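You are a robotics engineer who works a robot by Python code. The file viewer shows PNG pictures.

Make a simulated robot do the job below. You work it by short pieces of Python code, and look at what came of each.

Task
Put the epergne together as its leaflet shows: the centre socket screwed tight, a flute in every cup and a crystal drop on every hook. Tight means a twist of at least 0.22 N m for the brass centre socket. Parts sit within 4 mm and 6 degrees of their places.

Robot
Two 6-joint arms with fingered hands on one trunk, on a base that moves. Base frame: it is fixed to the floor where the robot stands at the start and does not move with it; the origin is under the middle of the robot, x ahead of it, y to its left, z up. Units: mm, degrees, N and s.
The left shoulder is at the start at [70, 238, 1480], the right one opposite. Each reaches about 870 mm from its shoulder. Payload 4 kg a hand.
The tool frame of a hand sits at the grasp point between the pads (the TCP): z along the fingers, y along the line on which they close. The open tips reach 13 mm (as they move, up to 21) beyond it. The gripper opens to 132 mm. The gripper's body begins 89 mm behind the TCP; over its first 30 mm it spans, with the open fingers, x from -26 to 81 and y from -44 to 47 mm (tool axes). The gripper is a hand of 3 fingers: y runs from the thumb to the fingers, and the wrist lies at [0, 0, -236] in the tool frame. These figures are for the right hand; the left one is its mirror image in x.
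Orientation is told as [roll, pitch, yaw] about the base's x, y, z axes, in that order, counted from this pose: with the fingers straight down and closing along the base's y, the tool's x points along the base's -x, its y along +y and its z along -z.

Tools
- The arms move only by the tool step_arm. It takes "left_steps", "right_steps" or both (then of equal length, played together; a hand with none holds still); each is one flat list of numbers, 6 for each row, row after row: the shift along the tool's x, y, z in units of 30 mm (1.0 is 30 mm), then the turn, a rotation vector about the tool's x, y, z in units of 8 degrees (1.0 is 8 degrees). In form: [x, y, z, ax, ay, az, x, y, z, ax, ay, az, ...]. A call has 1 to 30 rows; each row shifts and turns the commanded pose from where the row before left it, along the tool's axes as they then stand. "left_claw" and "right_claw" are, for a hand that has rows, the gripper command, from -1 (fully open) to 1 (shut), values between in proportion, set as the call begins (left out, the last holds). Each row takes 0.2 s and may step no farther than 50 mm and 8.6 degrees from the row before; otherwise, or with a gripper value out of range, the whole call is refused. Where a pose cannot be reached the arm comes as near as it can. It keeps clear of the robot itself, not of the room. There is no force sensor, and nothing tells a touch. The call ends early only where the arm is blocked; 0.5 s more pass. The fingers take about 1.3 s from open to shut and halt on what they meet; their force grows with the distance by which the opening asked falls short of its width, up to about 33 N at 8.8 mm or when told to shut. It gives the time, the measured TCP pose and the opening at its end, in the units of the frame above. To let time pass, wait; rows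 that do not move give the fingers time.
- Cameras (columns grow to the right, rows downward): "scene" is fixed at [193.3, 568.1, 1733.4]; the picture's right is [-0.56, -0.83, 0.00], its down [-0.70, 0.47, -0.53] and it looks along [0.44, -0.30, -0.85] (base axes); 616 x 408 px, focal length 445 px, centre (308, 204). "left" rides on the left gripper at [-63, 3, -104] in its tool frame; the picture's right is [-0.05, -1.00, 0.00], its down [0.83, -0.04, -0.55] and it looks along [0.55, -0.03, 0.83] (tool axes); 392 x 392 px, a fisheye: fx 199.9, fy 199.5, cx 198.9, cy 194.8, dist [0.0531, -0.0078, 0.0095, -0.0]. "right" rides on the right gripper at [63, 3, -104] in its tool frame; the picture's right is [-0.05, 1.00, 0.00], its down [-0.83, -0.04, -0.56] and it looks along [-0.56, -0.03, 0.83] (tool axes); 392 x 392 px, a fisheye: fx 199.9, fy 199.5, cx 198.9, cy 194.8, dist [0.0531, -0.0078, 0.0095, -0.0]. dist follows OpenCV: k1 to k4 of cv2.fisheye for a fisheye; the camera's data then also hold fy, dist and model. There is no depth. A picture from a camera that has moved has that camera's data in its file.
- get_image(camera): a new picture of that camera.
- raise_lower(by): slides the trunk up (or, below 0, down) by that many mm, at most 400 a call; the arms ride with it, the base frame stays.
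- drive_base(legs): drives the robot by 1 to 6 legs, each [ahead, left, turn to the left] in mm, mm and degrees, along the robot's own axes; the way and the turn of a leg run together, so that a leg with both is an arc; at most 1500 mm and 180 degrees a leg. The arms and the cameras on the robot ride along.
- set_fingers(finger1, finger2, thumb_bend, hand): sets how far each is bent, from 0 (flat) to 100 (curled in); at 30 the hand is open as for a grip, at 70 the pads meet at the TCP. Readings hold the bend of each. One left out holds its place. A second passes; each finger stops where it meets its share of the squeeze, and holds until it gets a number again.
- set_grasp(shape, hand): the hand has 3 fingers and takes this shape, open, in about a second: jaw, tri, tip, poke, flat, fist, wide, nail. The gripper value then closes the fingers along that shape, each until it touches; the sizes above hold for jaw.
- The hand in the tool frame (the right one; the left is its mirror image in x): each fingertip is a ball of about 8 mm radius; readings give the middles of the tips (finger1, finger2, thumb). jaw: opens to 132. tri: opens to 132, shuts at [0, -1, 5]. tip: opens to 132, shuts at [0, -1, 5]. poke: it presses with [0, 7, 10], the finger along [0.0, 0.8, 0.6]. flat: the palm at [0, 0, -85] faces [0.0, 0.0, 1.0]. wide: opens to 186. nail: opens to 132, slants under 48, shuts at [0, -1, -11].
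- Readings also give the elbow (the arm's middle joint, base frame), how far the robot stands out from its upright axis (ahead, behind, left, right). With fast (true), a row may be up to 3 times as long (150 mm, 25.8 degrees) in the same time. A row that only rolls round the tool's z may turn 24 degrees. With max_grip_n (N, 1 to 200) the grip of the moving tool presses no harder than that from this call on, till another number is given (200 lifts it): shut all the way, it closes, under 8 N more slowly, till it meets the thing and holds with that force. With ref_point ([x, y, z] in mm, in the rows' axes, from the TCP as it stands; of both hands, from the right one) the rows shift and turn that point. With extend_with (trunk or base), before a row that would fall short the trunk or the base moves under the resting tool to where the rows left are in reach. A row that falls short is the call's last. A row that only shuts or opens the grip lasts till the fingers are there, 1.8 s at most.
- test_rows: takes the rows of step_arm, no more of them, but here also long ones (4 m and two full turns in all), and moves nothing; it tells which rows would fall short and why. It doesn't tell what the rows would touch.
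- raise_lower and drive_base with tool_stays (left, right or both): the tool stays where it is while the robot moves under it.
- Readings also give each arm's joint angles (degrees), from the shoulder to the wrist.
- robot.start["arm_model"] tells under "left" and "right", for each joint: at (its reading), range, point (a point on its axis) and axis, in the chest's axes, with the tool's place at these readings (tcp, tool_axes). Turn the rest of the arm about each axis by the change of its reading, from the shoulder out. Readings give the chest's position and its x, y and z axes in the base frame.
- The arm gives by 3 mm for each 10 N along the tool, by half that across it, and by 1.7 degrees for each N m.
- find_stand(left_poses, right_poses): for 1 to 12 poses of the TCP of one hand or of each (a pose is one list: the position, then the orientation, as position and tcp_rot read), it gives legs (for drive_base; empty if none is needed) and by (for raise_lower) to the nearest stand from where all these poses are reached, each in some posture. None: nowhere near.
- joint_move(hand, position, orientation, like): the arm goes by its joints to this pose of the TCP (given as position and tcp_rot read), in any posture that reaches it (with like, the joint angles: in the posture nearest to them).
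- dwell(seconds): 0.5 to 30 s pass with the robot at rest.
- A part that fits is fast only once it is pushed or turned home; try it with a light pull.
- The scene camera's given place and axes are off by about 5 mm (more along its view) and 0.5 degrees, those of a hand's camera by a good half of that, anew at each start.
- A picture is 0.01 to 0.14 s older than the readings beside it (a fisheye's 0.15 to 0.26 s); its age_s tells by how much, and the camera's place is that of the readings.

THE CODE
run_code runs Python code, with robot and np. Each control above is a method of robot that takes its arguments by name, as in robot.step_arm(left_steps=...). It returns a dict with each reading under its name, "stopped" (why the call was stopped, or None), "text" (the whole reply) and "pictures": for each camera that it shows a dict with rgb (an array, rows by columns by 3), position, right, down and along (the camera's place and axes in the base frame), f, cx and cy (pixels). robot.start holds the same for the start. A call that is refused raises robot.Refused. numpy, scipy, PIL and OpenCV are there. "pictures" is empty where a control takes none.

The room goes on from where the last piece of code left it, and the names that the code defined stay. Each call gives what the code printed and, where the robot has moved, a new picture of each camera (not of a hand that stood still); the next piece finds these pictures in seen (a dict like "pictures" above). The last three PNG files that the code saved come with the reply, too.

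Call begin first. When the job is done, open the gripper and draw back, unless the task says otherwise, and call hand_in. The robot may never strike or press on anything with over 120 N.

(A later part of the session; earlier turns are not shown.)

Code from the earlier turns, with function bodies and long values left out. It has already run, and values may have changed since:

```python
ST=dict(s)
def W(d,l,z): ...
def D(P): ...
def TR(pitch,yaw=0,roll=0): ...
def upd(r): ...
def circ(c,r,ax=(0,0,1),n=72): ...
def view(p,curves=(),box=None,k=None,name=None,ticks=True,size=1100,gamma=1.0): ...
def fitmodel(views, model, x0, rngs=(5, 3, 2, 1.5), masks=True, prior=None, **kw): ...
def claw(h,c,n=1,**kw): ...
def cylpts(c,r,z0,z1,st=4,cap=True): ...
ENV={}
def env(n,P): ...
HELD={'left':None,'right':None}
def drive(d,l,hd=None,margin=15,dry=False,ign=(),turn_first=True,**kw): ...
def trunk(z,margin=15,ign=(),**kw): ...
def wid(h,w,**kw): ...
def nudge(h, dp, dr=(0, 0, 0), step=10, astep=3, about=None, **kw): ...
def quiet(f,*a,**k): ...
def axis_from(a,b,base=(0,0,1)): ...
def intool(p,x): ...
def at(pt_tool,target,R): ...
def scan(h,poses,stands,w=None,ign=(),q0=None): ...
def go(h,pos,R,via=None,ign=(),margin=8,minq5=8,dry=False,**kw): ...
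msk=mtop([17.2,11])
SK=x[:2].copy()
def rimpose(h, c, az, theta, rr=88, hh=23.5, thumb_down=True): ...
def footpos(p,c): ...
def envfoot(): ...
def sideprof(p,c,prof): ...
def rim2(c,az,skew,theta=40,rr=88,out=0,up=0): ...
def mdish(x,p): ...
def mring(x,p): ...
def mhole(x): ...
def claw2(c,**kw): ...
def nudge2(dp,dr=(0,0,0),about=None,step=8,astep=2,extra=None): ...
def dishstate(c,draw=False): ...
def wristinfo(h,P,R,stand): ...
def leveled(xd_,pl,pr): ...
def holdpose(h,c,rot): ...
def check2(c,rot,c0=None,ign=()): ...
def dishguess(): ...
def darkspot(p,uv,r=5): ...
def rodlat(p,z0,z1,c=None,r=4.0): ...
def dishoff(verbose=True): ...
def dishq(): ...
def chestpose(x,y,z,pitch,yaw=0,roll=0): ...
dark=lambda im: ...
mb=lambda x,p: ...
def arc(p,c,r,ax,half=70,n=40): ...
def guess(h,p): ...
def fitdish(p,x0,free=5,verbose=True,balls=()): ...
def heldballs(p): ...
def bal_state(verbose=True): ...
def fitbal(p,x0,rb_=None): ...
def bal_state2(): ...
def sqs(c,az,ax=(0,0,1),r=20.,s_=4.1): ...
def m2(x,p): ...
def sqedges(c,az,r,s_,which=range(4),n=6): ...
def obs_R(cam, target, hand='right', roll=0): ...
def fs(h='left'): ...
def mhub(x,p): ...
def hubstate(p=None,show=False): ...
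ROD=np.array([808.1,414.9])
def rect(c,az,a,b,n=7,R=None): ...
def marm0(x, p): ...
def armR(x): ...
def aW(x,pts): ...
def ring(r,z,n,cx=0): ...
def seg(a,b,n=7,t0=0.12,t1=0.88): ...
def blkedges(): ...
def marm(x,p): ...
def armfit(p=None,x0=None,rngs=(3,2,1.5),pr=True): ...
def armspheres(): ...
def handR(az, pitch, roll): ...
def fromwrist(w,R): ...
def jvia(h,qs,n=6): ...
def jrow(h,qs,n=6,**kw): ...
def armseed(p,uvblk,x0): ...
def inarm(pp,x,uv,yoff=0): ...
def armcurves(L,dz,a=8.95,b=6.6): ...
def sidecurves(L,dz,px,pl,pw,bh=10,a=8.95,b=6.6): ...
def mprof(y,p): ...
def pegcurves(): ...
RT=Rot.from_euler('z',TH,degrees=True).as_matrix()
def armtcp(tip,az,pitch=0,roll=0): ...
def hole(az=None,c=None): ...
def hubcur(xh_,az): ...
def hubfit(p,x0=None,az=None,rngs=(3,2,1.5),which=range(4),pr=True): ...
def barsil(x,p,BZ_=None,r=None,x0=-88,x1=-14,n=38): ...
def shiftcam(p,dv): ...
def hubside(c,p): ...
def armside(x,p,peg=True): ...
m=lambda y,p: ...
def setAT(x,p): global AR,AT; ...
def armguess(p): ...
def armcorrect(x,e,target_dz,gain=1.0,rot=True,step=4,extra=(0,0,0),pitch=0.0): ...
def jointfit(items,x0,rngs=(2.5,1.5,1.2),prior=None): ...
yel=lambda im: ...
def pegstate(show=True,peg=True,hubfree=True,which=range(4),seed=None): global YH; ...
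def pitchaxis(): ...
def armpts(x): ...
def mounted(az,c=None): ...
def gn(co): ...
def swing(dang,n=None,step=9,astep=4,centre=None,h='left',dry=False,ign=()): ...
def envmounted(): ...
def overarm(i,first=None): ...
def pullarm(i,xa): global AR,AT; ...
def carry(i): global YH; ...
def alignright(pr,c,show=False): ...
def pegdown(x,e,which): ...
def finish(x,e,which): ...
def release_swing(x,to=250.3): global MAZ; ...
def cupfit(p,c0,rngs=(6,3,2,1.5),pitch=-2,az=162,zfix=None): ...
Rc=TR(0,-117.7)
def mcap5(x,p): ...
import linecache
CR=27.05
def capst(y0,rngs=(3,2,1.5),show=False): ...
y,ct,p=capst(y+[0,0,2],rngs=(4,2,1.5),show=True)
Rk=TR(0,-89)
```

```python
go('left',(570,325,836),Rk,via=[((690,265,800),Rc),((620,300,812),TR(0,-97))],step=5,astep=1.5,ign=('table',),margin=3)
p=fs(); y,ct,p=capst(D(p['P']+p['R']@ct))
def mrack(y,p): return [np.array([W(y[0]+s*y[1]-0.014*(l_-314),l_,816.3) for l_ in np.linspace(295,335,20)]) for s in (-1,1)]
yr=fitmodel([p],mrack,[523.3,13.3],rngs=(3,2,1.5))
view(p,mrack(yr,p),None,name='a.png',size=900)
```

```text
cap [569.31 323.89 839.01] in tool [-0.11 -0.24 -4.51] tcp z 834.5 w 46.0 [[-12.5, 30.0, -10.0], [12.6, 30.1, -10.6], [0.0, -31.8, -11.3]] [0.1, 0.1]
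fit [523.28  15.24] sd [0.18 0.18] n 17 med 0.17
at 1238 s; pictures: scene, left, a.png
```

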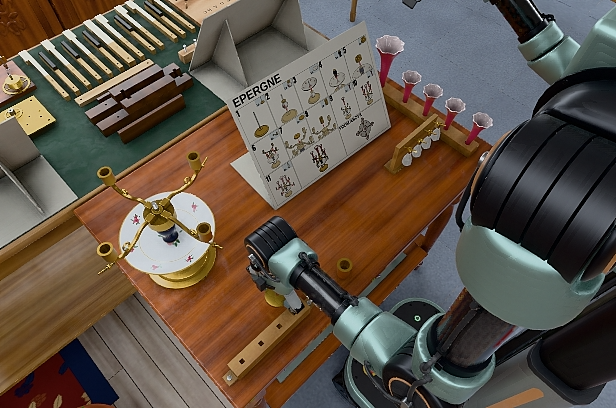

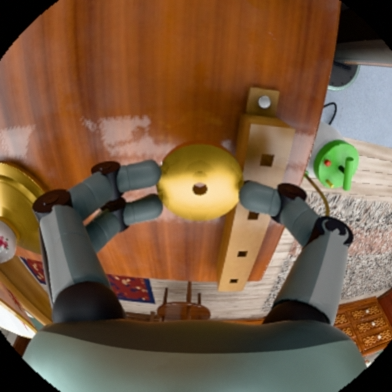

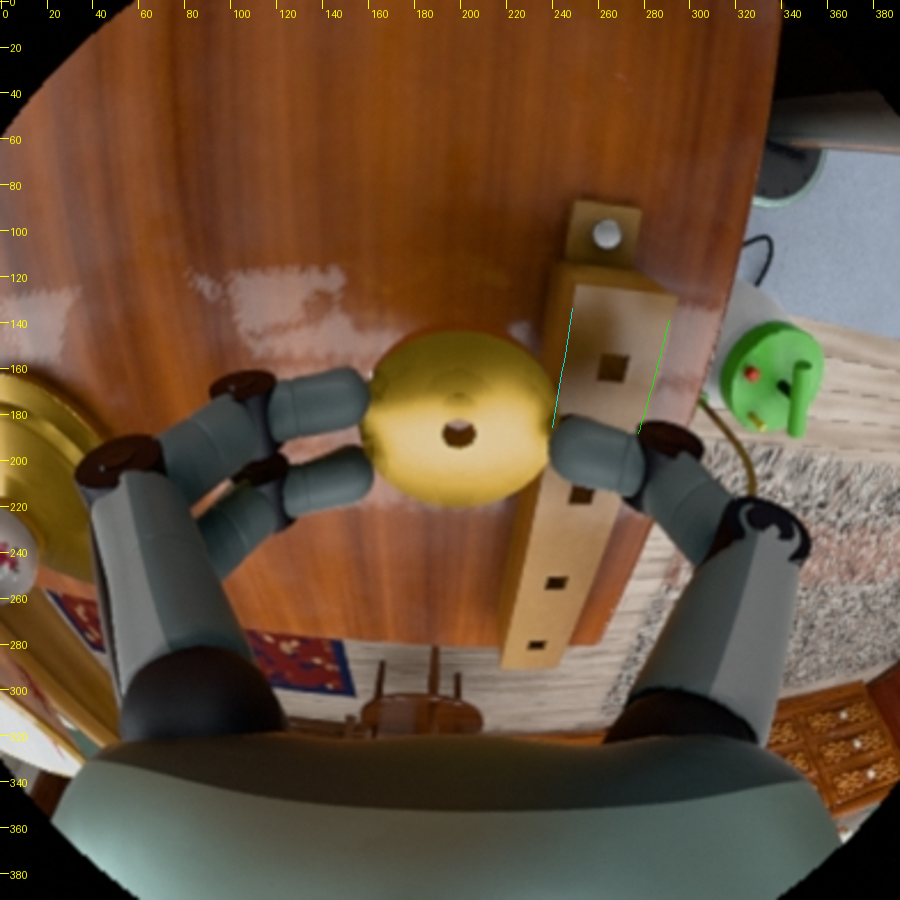

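```python
nudge('left',(523.0-y[0],338-y[1],0),step=5)
p=fs(); y,ct,p=capst(D(p['P']+p['R']@ct))
nudge('left',(523.0-y[0],0,826.8-y[2]),step=3)
p=fs(); y,ct,p=capst(D(p['P']+p['R']@ct))
for i in range(4):
    c0=ct[2]; nudge('left',(0,0,-1.3),step=1.3)
    p=fs(); y,ct,p=capst(D(p['P']+p['R']@ct))
    if ct[2]<c0-0.5: break
y,ct,p=capst(y,show=True)
```

```text
cap [523.58 337.1  841.3 ] in tool [-1.29 -0.14 -5.82] tcp z 835.5 w 46.0 [[-12.5, 30.0, -10.0], [12.6, 30.1, -10.6], [0.0, -31.8, -11.3]] [0.1, 0.1]
cap [522.88 338.59 824.2 ] in tool [ 0.43 -0.22 -3.71] tcp z 820.5 w 45.9 [[-12.5, 30.0, -10.0], [12.6, 30.1, -10.6], [0.0, -31.8, -11.3]] [0.1, 0.0]
cap [522.92 338.57 824.09] in tool [ 0.32 -0.29 -4.04] tcp z 820.1 w 45.9 [[-12.5, 30.0, -10.0], [12.6, 30.1, -10.6], [0.0, -31.8, -11.3]] [0.1, 0.0]
cap [522.73 339.3  824.41] in tool [ 0.27 -0.3  -4.5 ] tcp z 819.9 w 45.9 [[-12.5, 30.0, -10.0], [12.6, 30.1, -10.6], [0.0, -31.8, -11.3]] [0.2, 0.1]
cap [522.71 339.26 824.49] in tool [ 0.25 -0.41 -4.88] tcp z 819.6 w 45.9 [[-12.5, 30.0, -10.0], [12.6, 30.1, -10.6], [0.0, -31.8, -11.3]] [0.2, 0.1]
cap [522.38 338.78 824.71] in tool [ 0.29 -0.51 -5.35] tcp z 819.4 w 46.1 [[-12.5, 30.0, -10.0], [12.6, 30.1, -10.6], [0.4, -32.5, -11.4]] [0.1, 0.2]
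cap [522.39 338.76 824.74] in tool [ 0.26 -0.5  -5.38] tcp z 819.4 w 46.1 [[-12.5, 30.0, -10.0], [12.6, 30.1, -10.6], [0.4, -32.5, -11.4]] [0.1, 0.2]
at 1250 s; pictures: scene, left, a.png
```

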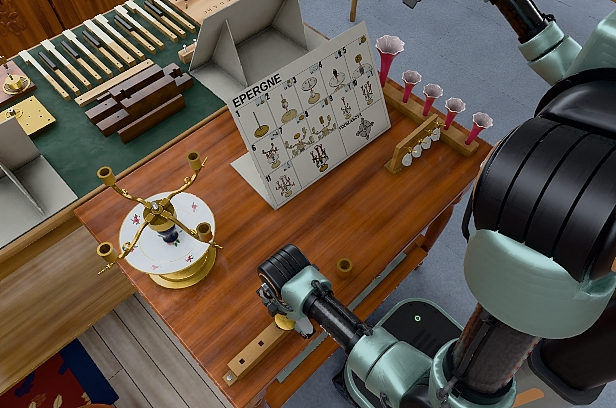

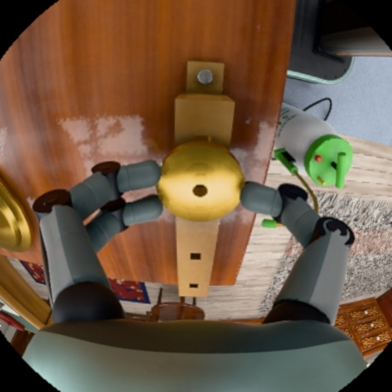

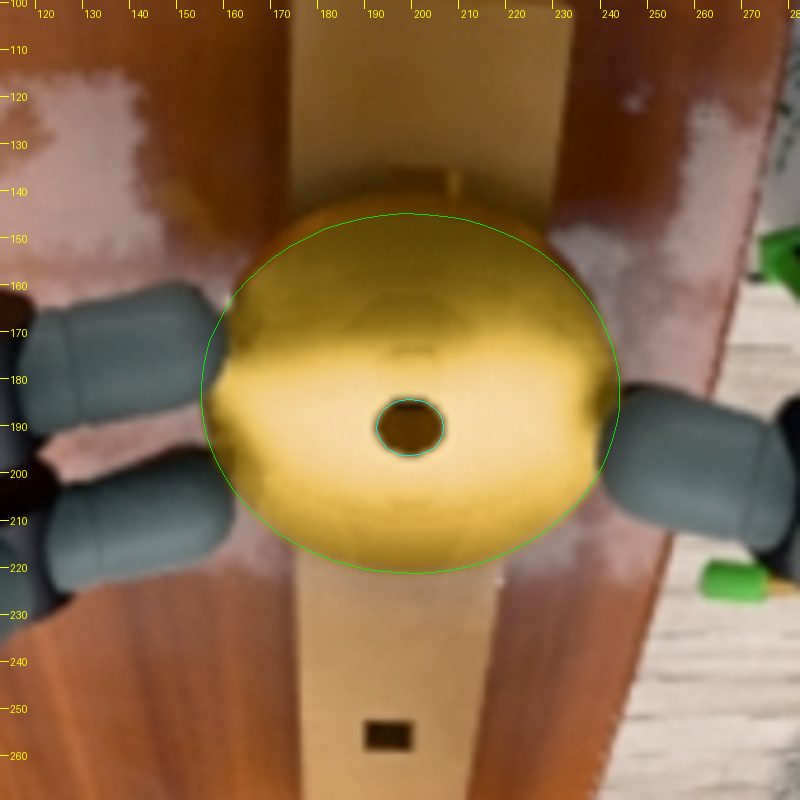

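```python
nudge('left',(0,0,3.2),step=2)
wid('left',62); HELD['left']=None
y,ct,p=capst(y)
nudge('left',(0,0,25),step=8)
upd(robot.set_grasp(shape='jaw',hand='left')); wid('left',64,max_grip_n=33)
y,ct,p=capst(y,rngs=(4,2,1.5))
# pad centres (z 4.6) at 2.5 mm above the cap's bottom: rim top (fit reads about 0.9 high) at z=-1.3
nudge('left',RT.T@p['R']@(ct-[0,1.0,-1.3]),step=6)
y,ct,p=capst(y,show=True)
```

```text
cap [522.31 337.82 823.76] in tool [ 0.09  0.04 -6.21] tcp z 817.6 w 62.3 [[-12.4, 39.4, -1.1], [11.6, 38.5, -1.7], [-0.5, -39.3, -1.5]] [0.1, 0.1]
cap [522.23 339.   824.78] in tool [-0.15 -0.26 18.38] tcp z 843.2 w 63.6 [[-12.0, 40.2, 5.3], [12.7, 40.0, 5.1], [-0.1, -41.5, 3.9]] [0.1, 0.1]
cap [521.81 339.78 825.01] in tool [ 0.3   1.11 -1.37] tcp z 823.6 w 63.6 [[-12.0, 40.2, 5.3], [12.7, 40.0, 5.1], [-0.1, -41.5, 3.9]] [0.1, 0.1]
at 1259 s; pictures: scene, left, a.png
```

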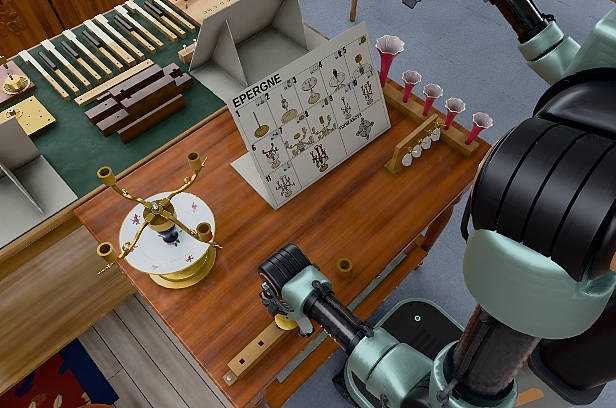

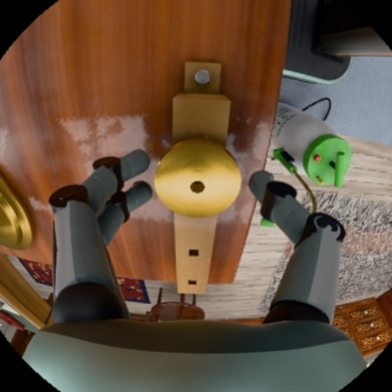

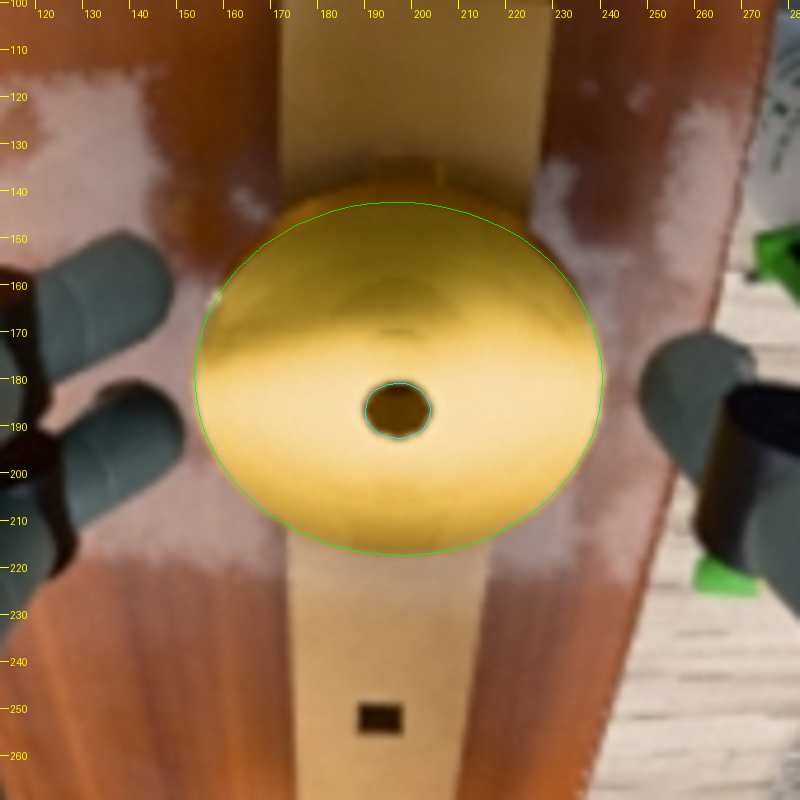

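```python
claw('left',1.0,max_grip_n=8)
y,ct,p=capst(y)
nudge('left',(0,0,6),step=2)
p=fs(); y,ct,p=capst(D(p['P']+p['R']@ct))
upd(robot.dwell(seconds=2.0))
y,ct,p=capst(y,show=True)
```

```text
cap [521.53 339.69 825.07] in tool [ 0.09  0.84 -1.57] tcp z 823.5 w 46.1 [[-11.9, 30.9, 4.7], [11.8, 30.3, 5.4], [-0.4, -31.5, 3.8]] [0.1, 0.1]
cap [522.62 338.53 830.09] in tool [-0.04  0.8  -1.58] tcp z 828.5 w 46.1 [[-11.9, 30.9, 4.7], [11.8, 30.3, 5.4], [-0.4, -31.5, 3.8]] [0.1, 0.1]
cap [522.53 338.58 830.06] in tool [-0.06  0.8  -1.61] tcp z 828.5 w 46.1 [[-11.9, 30.9, 4.7], [11.8, 30.3, 5.4], [-0.4, -31.5, 3.8]] [0.1, 0.1]
at 1265 s; pictures: scene, left, a.png
```

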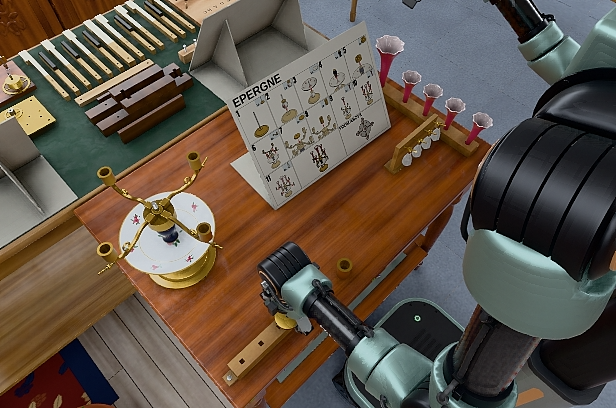

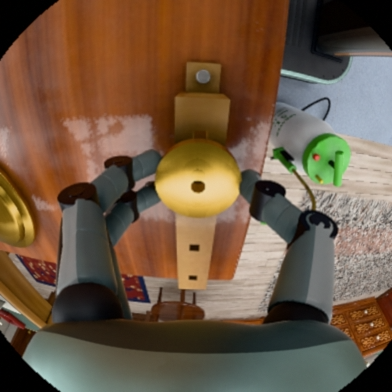

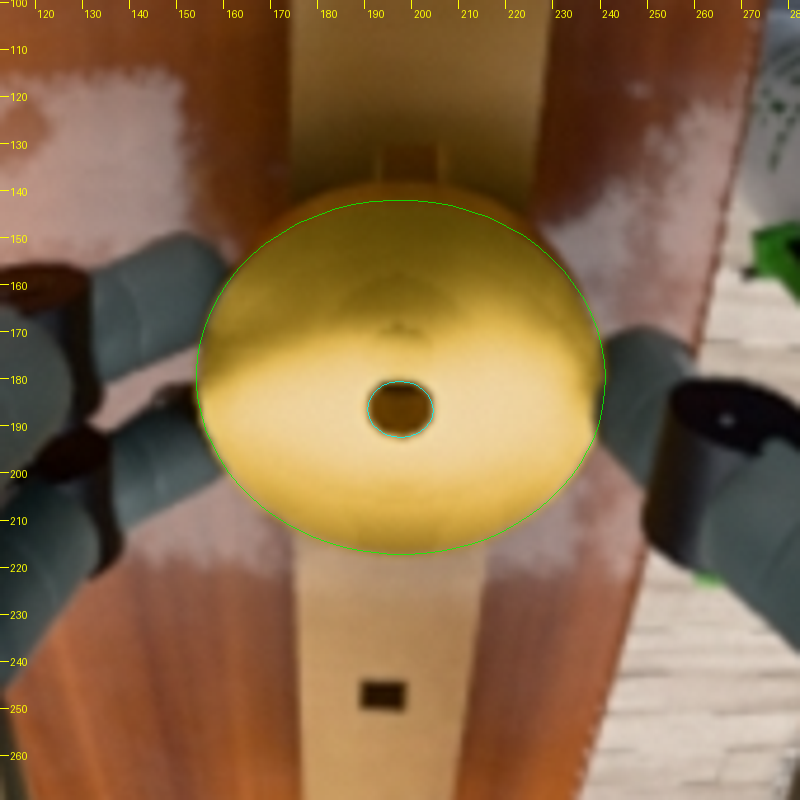

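```python
nudge('left',(0,0,12),step=12); nudge('left',(0,0,-10),step=10)
p=fs(); y,ct2,p=capst(D(p['P']+p['R']@ct))
if np.linalg.norm(ct2-ct)<0.6:
    ct=ct2
    HELD['left']=np.array([[np.cos(a)*22,np.sin(a)*22,2.0,5.5] for a in np.linspace(0,2*np.pi,12,endpoint=False)])
    go('left',(620,290,860),TR(0,-100),via=[((523,338,850),Rk)],step=8,astep=2,ign=('armrack',))
    trunk(1475,tool_stays='left')
    go('left',(762,328,1036),Rc,via=[((690,258,900),Rc),((715,262,1015),Rc)],step=8,astep=2)
    p=fs(); y,ct,p=capst(D(p['P']+p['R']@ct),show=True)
```

```text
cap [524.01 338.11 832.33] in tool [-0.02  0.8  -1.55] tcp z 830.8 w 46.1 [[-11.9, 30.9, 4.7], [11.8, 30.3, 5.4], [-0.4, -31.5, 3.8]] [0.1, 0.1]
base d 219 l 18 heading 0.0 chest z 1474
cap [ 763.23  324.97 1036.18] in tool [ 0.03  0.84 -1.39] tcp z 1034.8 w 46.1 [[-11.9, 30.9, 4.7], [11.8, 30.3, 5.4], [-0.4, -31.5, 3.8]] [-0.3, 0.0]
at 1282 s; pictures: scene, right, left, a.png
```

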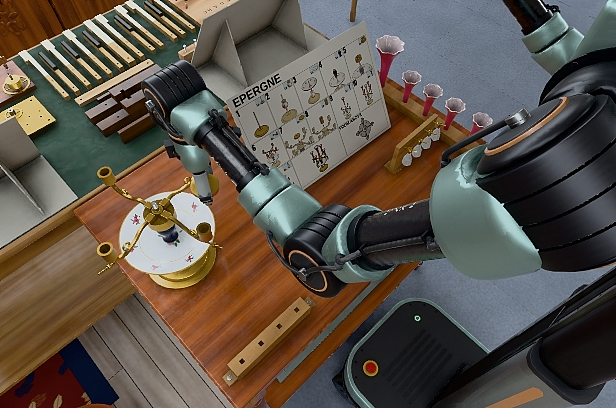

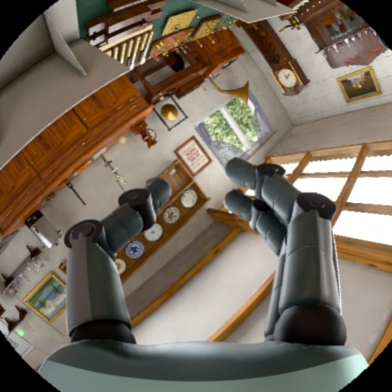

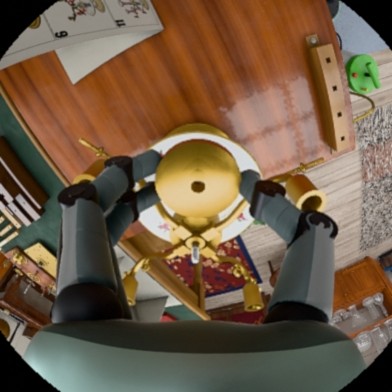

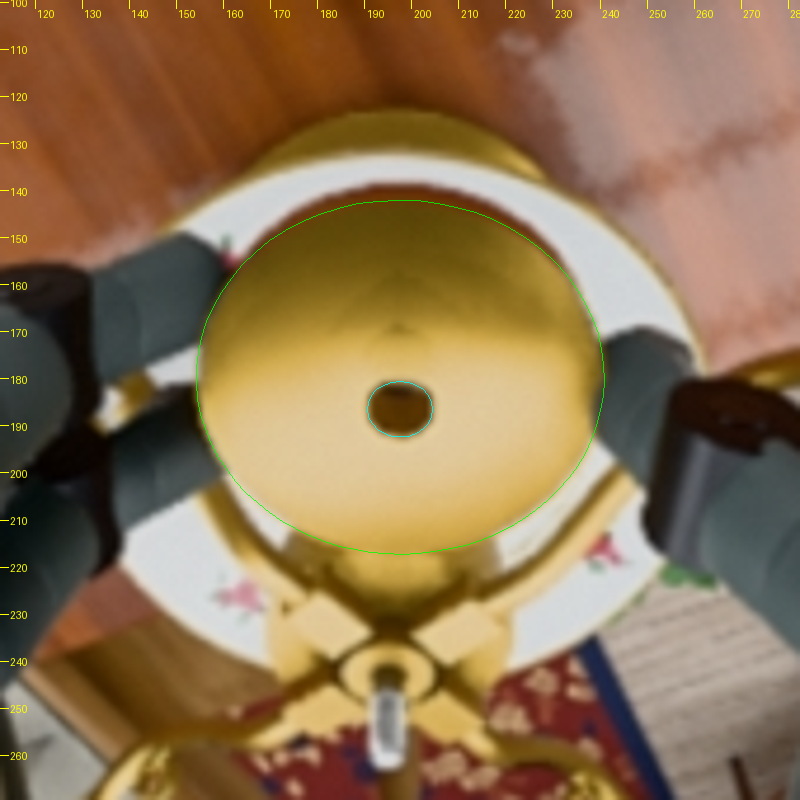

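```python
CR=27.2
def capstate(show=False):
    global ct
    p=fs(); c0=D(p['P']+p['R']@ct)
    m=lambda x,p:[circ(W(*x[:3]),CR,axis_from(x[3],x[4]),n=72),circ(W(*x[:3])+3.3*axis_from(x[3],x[4]),4.2,axis_from(x[3],x[4]),n=24)]
    y=quiet(fitmodel,[p],lambda y,p:m([*y,0,0],p),c0,rngs=(3,2,1.5))
    x=quiet(fitmodel,[p],m,[*y,0,0],rngs=(1.5,1.5))
    xd=fitdish(p,[*ROD,880.1,0,0],free=3,balls=heldballs(p),verbose=False)
    e=y+[0,0,-7.5]-np.r_[xd[:2],xd[2]+137.4]
    c1=p['R'].T@(W(*y)-p['P'])
    print('cap',y,'tilt',x[3:],'dish',xd[:3],'rel. rod top',e,'in hand',c1,'tcp',D(p['P']))
    ct=c1
    if show: view(p,m([*y,0,0],p)+[circ(W(*xd[:2],xd[2]+30.9),100),circ(W(*xd[:2],xd[2]+137.4),3)],(198,150,100),name='a.png',size=900)
    return e,y,xd,p
tgt=at(ct+[0.2,0,8],(808.3,414.5,1023),Rc)
go('left',tgt,Rc,ign=('rod',),step=8,via=[(tgt+[0,0,5],Rc)])
e,y,xd,p=capstate()
nudge('left',(-e[0],-e[1],3.5-e[2]),step=2)
e,y,xd,p=capstate(True)
```

```text
cap [ 808.39  414.39 1031.3 ] tilt [0.26 0.74] dish [807.53 414.74 877.97] rel. rod top [ 0.86 -0.35  8.43] in hand [ 0.57  0.81 -0.83] tcp [ 807.41  414.26 1030.47]
cap [ 808.29  415.57 1027.59] tilt [0.24 0.57] dish [808.29 415.7  878.73] rel. rod top [ 0.01 -0.13  3.96] in hand [ 0.54  0.83 -0.9 ] tcp [ 807.31  415.48 1026.69]
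at 1287 s; pictures: scene, left, a.png
```

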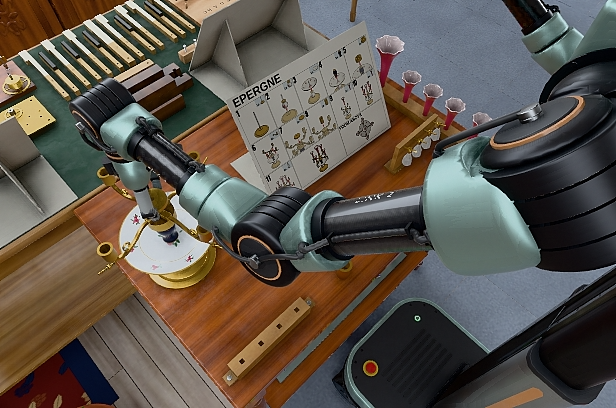

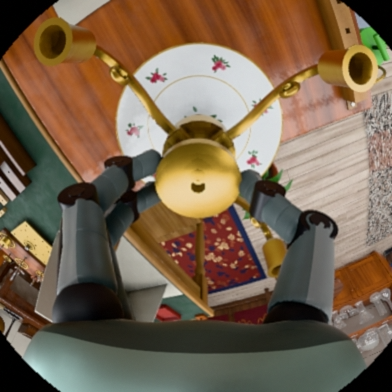

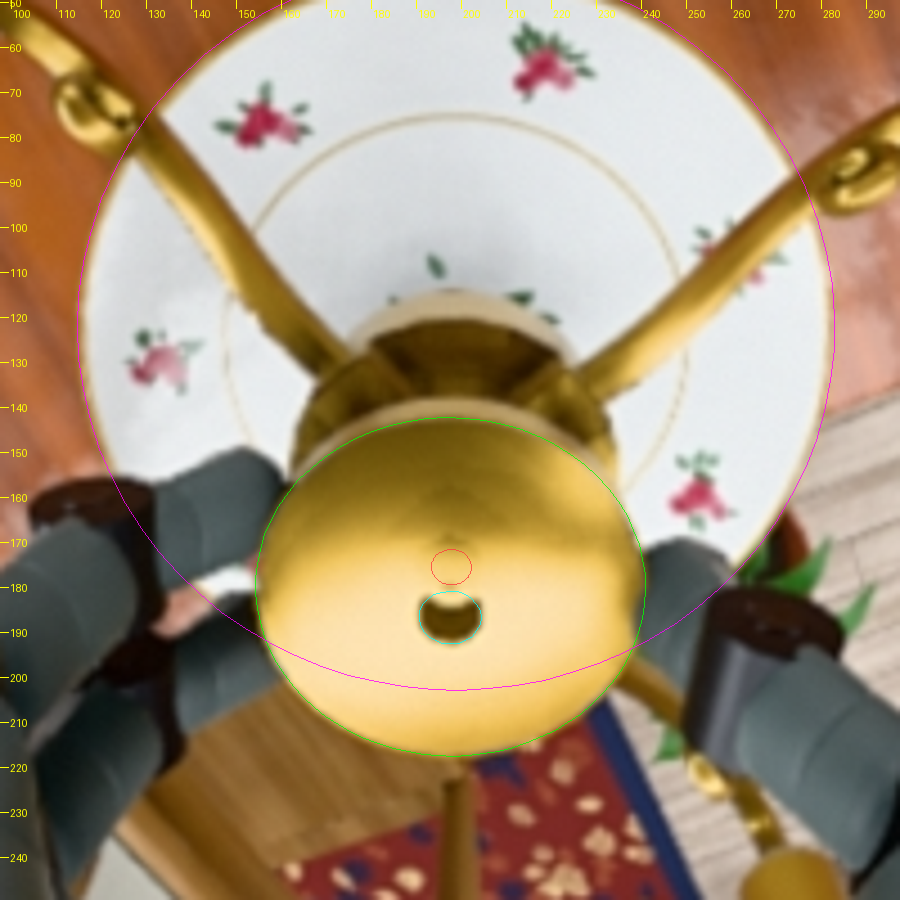

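```python
ct0=ct.copy()
for i in range(4):
    nudge('left',(0,0,-2.3),step=1.2)
    e,y,xd,p=capstate(i==3)
    if np.linalg.norm(ct-ct0)>0.9: print('pushed'); e,y,xd,p=capstate(True); break
```

```text
cap [ 808.76  414.4  1025.45] tilt [0.33 0.68] dish [808.77 414.14 878.15] rel. rod top [-0.01  0.26  2.39] in hand [ 0.51  0.82 -0.91] tcp [ 807.8   414.33 1024.54]
cap [ 808.2   414.83 1022.53] tilt [0.23 0.99] dish [808.42 415.22 878.2 ] rel. rod top [-0.21 -0.4  -0.56] in hand [ 0.47  0.8  -0.95] tcp [ 807.29  414.79 1021.58]
cap [ 808.79  414.56 1019.95] tilt [ 0.   -0.05] dish [808.28 414.37 878.94] rel. rod top [ 0.51  0.18 -3.88] in hand [ 0.77  0.66 -0.55] tcp [ 807.85  414.18 1019.4 ]
cap [ 808.42  414.28 1017.47] tilt [-0.1  -0.46] dish [808.6  414.44 878.32] rel. rod top [-0.18 -0.16 -5.74] in hand [ 0.8   0.65 -0.56] tcp [ 807.48  413.88 1016.91]
at 1292 s; pictures: scene, left, a.png
```

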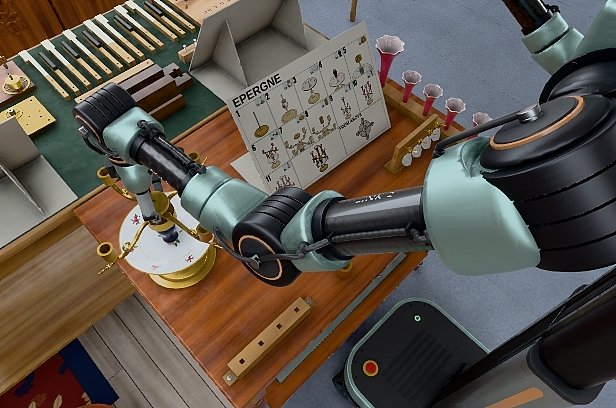

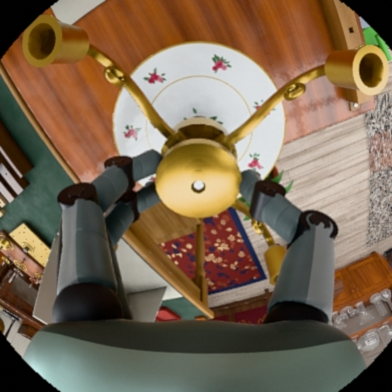

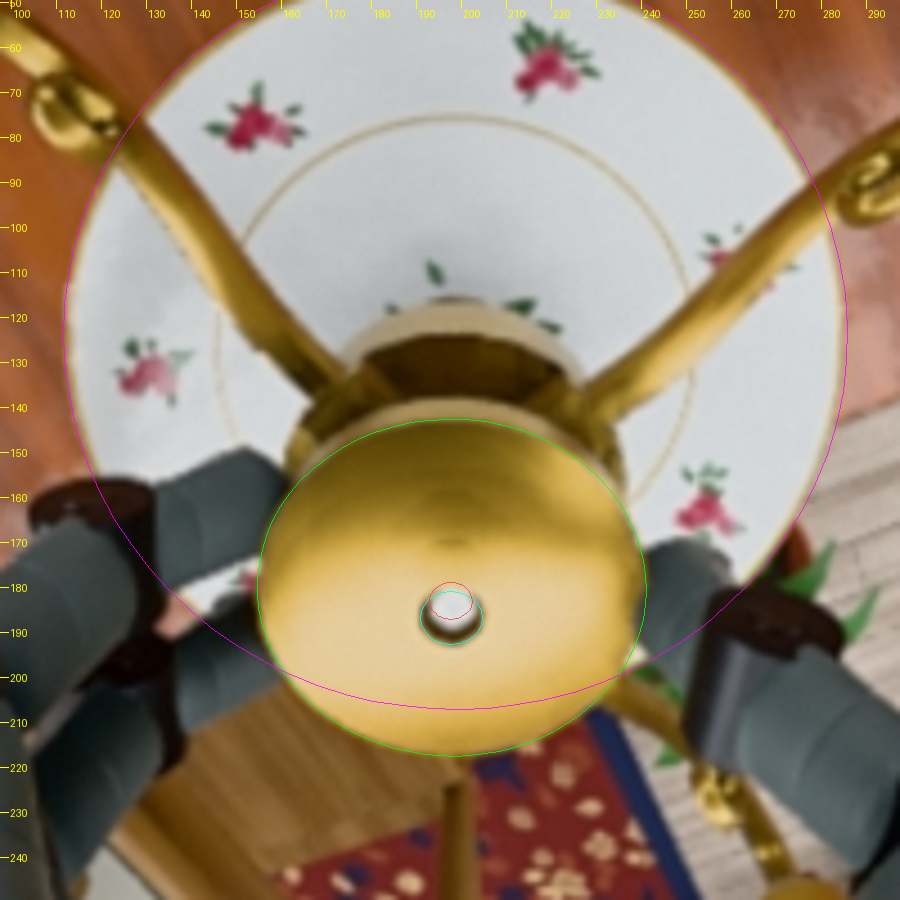

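```python
ct0=ct.copy()
for i in range(8):
    z0=y[2]
    dz=3.5 if y[2]>1007 else 1.6
    nudge('left',(0,0,-dz),step=1.8)
    e,y,xd,p=capstate()
    if ct[2]<ct0[2]-0.7 or y[2]<1000.5: print('stop'); break
e,y,xd,p=capstate(True)
```

```text
cap [ 808.93  415.67 1014.23] tilt [-0.01 -0.35] dish [808.3  415.62 879.02] rel. rod top [ 0.63  0.06 -9.69] in hand [ 0.9   0.65 -0.41] tcp [ 807.93  415.18 1013.82]
cap [ 808.99  415.59 1011.59] tilt [ 0.01 -0.91] dish [808.52 415.22 879.29] rel. rod top [  0.47   0.37 -12.6 ] in hand [ 0.81  0.61 -0.62] tcp [ 808.07  415.15 1010.97]
cap [ 808.36  414.54 1007.5 ] tilt [ 0.67 -0.77] dish [808.27 414.56 878.77] rel. rod top [  0.09  -0.03 -16.17] in hand [ 0.78  0.58 -0.55] tcp [ 807.49  414.12 1006.95]
cap [ 808.53  415.41 1004.18] tilt [ 0.63 -0.75] dish [808.39 415.   878.78] rel. rod top [  0.14   0.4  -19.51] in hand [ 0.7   0.58 -0.54] tcp [ 807.69  415.06 1003.63]
cap [ 808.77  415.28 1002.33] tilt [ 1.02 -0.87] dish [808.36 414.93 879.04] rel. rod top [  0.41   0.36 -21.61] in hand [ 0.76  0.46 -0.48] tcp [ 808.01  414.82 1001.85]
cap [ 807.37  414.38 1001.67] tilt [0.77 0.03] dish [806.87 414.29 877.99] rel. rod top [  0.49   0.09 -21.21] in hand [ 0.64  0.49 -1.03] tcp [ 806.64  414.05 1000.64]
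cap [ 807.26  414.16 1001.73] tilt [ 1.08 -0.32] dish [807.07 414.31 878.31] rel. rod top [  0.2   -0.16 -21.49] in hand [ 0.71  0.57 -1.48] tcp [ 806.43  413.8  1000.24]
stop
cap [ 807.28  414.14 1001.7 ] tilt [ 0.91 -0.18] dish [807.08 414.38 878.37] rel. rod top [  0.2   -0.24 -21.56] in hand [ 0.71  0.59 -1.46] tcp [ 806.43  413.79 1000.24]
at 1300 s; pictures: scene, left, a.png
```

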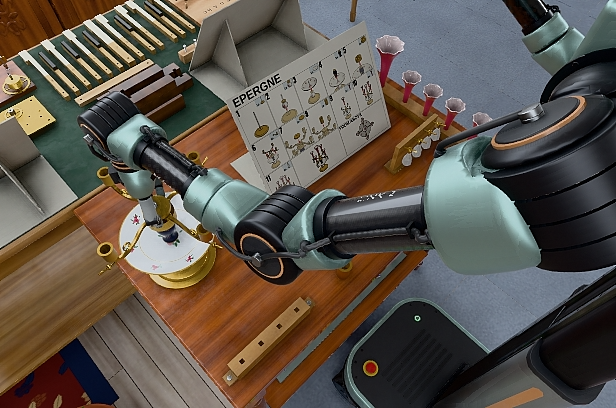

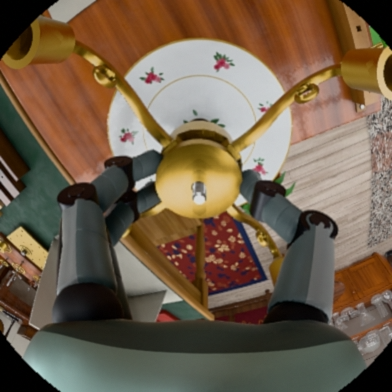

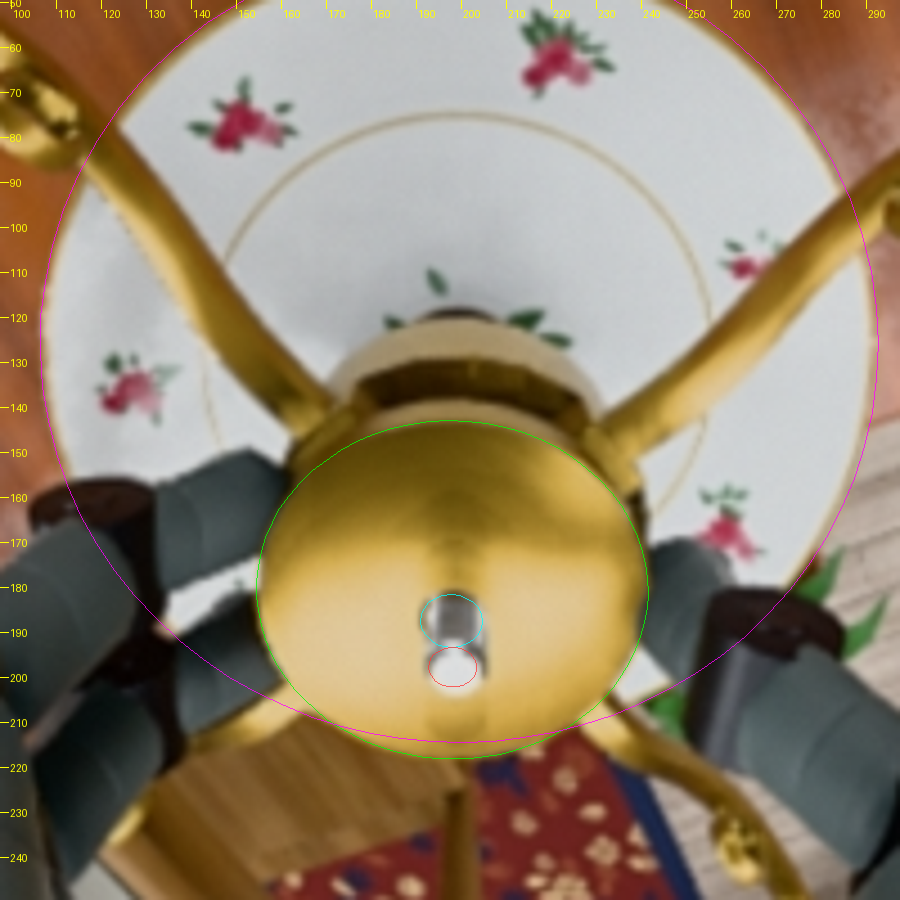

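```python
nudge('left',(0,0,2.5),step=2)
wid('left',62,max_grip_n=33); HELD['left']=None
nudge('left',(0,0,45),step=12)
env('cap',np.vstack([cylpts(ROD,27.3,994,1002),cylpts(ROD,15,1002,1005)]))
p=fs(); xd=fitdish(p,[*ROD,880.1,0,0],free=5)
m=lambda x,p:[circ(W(*x[:3]),CR,axis_from(x[3],x[4]),n=72)]
y=fitmodel([p],lambda y,p:m([*y,0,0],p),[*ROD,1001.7])
view(p,m([*y,0,0],p),None,name='a.png',size=1000)
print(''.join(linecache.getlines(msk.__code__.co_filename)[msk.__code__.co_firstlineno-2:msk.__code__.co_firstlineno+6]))
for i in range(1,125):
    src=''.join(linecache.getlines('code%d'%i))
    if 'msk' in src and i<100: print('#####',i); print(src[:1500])
```

```text
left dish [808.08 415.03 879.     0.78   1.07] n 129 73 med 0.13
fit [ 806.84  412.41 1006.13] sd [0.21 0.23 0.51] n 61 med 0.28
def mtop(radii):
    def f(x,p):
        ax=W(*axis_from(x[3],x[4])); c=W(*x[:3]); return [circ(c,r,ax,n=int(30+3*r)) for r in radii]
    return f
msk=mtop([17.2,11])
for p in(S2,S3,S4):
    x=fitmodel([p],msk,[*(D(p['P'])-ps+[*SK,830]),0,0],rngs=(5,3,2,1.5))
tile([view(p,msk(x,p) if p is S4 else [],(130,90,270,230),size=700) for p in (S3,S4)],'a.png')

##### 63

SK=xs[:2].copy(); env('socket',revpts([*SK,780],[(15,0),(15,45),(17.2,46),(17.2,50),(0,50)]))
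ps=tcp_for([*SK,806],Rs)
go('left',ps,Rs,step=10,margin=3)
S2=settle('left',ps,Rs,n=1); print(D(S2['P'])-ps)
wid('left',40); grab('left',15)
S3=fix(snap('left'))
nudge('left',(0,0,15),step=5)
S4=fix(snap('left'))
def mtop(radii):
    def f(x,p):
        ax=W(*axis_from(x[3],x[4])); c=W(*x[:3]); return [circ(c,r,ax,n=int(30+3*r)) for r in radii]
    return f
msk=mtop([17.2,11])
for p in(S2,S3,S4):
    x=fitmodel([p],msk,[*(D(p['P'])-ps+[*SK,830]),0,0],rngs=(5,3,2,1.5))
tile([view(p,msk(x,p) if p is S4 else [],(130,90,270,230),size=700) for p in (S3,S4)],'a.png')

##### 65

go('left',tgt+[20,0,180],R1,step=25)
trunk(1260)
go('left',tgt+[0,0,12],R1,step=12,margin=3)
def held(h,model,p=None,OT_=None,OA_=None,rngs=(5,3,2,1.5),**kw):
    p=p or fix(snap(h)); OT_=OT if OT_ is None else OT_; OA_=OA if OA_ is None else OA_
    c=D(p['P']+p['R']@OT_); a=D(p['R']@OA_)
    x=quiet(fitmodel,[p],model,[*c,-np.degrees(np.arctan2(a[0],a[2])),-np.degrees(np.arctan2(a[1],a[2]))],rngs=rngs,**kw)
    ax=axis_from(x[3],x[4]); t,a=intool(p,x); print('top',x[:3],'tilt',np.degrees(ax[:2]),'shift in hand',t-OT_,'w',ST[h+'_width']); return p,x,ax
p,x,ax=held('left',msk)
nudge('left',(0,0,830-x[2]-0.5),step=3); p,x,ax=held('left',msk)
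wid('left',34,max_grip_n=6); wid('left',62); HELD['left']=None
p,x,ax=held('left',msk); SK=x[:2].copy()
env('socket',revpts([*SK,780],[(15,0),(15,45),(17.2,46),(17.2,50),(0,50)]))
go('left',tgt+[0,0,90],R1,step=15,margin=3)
at 1304 s; pictures: scene, left, a.png
```

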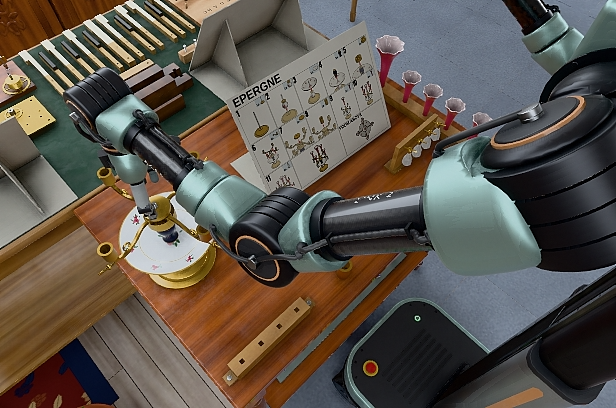

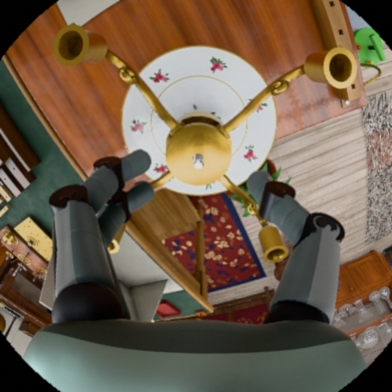

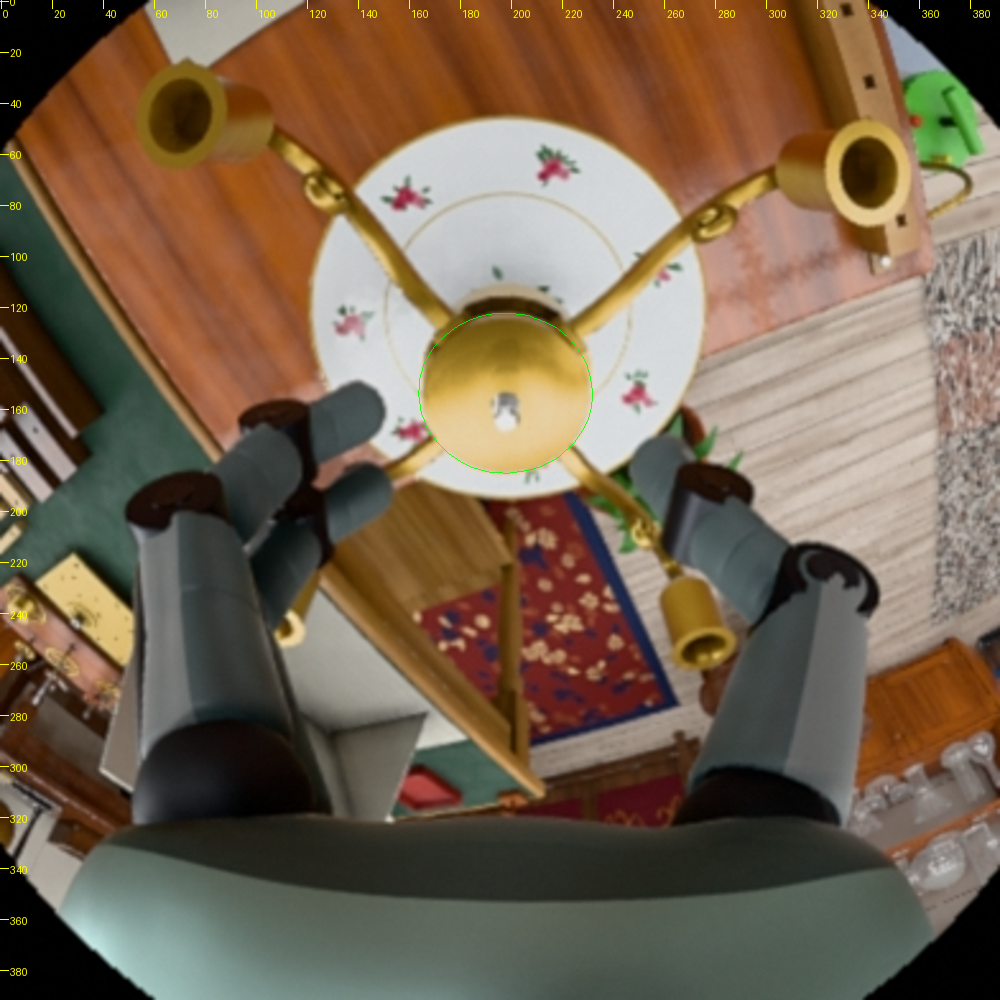

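```python
Rsk=TR(0,-160)
scan('left',[((*SK,815),Rsk),((*SK,900),Rsk),((600,200,1000),Rsk)],[(170,-55,0,1474),(170,-55,0,1440)],w=50)
go('left',(700,275,1040),TR(0,-140),via=[((780,360,1050),Rc)])
go('left',(660,270,960),Rsk)
drive(170,-55,0)
wid('left',52)
go('left',(*SK,860),Rsk,via=[((560,180,930),Rsk)])
p=fs()
def msock(x,p):
    ax=axis_from(x[3],x[4]); c=W(*x[:3]); return [circ(c,17.2,ax,n=72),circ(c,11,ax,n=48)]
xs=fitmodel([p],lambda y,p:msock([*y,0,0],p),[*SK,830],rngs=(5,3,2,1.5))
view(p,msock([*xs,0,0],p),(198,160,60),name='a.png',size=900)
```

```text
(170, -55, 0, 1474) err 0 [ -9.  -2.   0.  85.  -2. -77. -70.] [   4.    4.    0.  106.    4. -110.  -69.] minq5 77 {'socket': (10.1, 'fing'), 'table': (21.5, 'fing')}
(170, -55, 0, 1440) err 3 [-11.  -2.   0.  93.  -2. -83. -70.] [   5.    4.    0.  110.    5. -115.  -68.] minq5 83 {'socket': (10.1, 'fing'), 'table': (21.5, 'fing')}
base d 171 l -49 heading -0.3 chest z 1474
fit [522.24 170.51 830.69] sd [0.19 0.11 0.43] n 122 med 0.17
at 1312 s; pictures: scene, right, left, a.png
```

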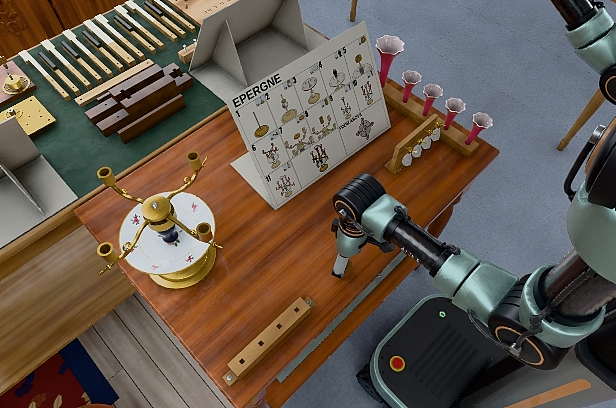

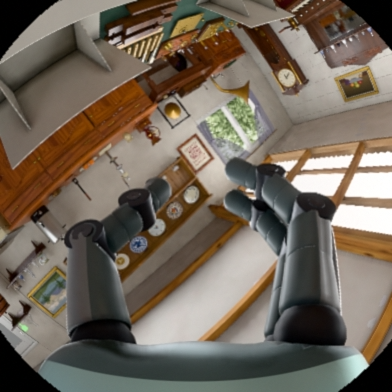

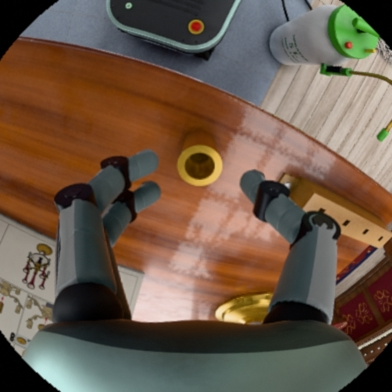

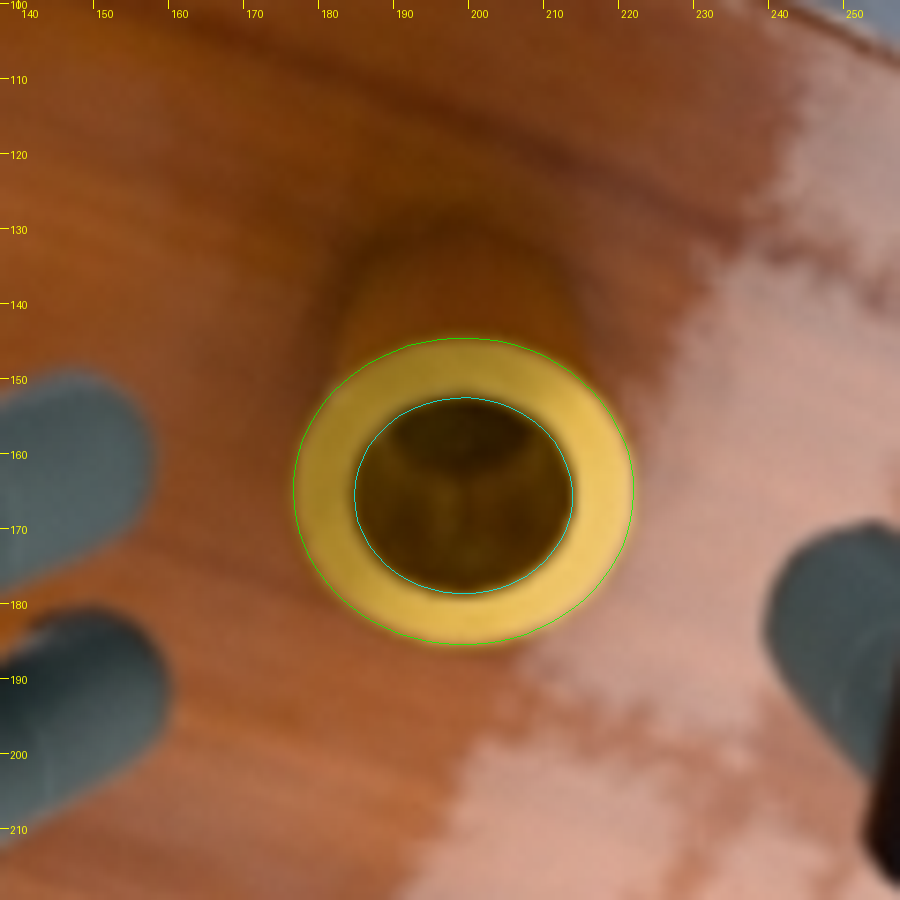

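```python
def sockfit(p=None,x0=None,free=5,rngs=(3,2,1.5),pr=True):
    p=p or fs()
    if x0 is None: x0=guess('left',p)
    x0=np.array(x0,float)
    if free==3: x=np.r_[quiet(fitmodel,[p],lambda y,p:msock([*y,0,0],p),x0[:3],rngs=rngs),0,0]
    else: x=quiet(fitmodel,[p],msock,x0,rngs=rngs)
    t,a=intool(p,x)
    if pr: print('socket',x,'in tool',t,'w',ST['left_width'],'tcp',D(p['P']))
    return x,t,a,p
ct=p['R'].T@(W(*xs)-p['P'])
nudge('left',RT.T@p['R']@(ct-[0,1.8,-16]),step=10)
x,t,a,p=sockfit(x0=[*xs,0,0],free=3)
nudge('left',RT.T@p['R']@(t-[0,1.8,-16]),step=3)
wid('left',36); claw('left',1.0,max_grip_n=6); w0=ST['left_width']
x,t,a,p=sockfit(x0=x,free=3); print(ST['left_fingertips'])
wid('left',w0-3.0,max_grip_n=33)
nudge('left',(0,0,15),step=4)
x,OT,OA,p=sockfit(x0=x+[0,0,15,0,0]); print(OA,ST['left_fingertips'])
view(p,msock(x,p),(198,185,60),name='a.png',size=800)
```

```text
socket [521.82 170.1  830.26   0.     0.  ] in tool [ -0.83   1.57 -15.65] w 51.5 tcp [522.09 171.88 814.61]
socket [520.62 169.   831.2    0.     0.  ] in tool [ -1.01   1.23 -17.14] w 23.3 tcp [521.18 170.52 814.06]
[[-12.1, 19.9, 4.7], [12.4, 17.4, 5.4], [-0.3, -19.7, 3.6]]
socket [521.17 169.57 847.66  -0.12  -0.1 ] in tool [ -0.93   1.1  -16.91] w 22.2 tcp [521.69 170.94 830.76]
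[ 0. -0. -1.] [[-12.0, 19.7, 4.7], [12.3, 18.0, 3.7], [-0.3, -19.7, 3.6]]
at 1320 s; pictures: scene, left, a.png
```

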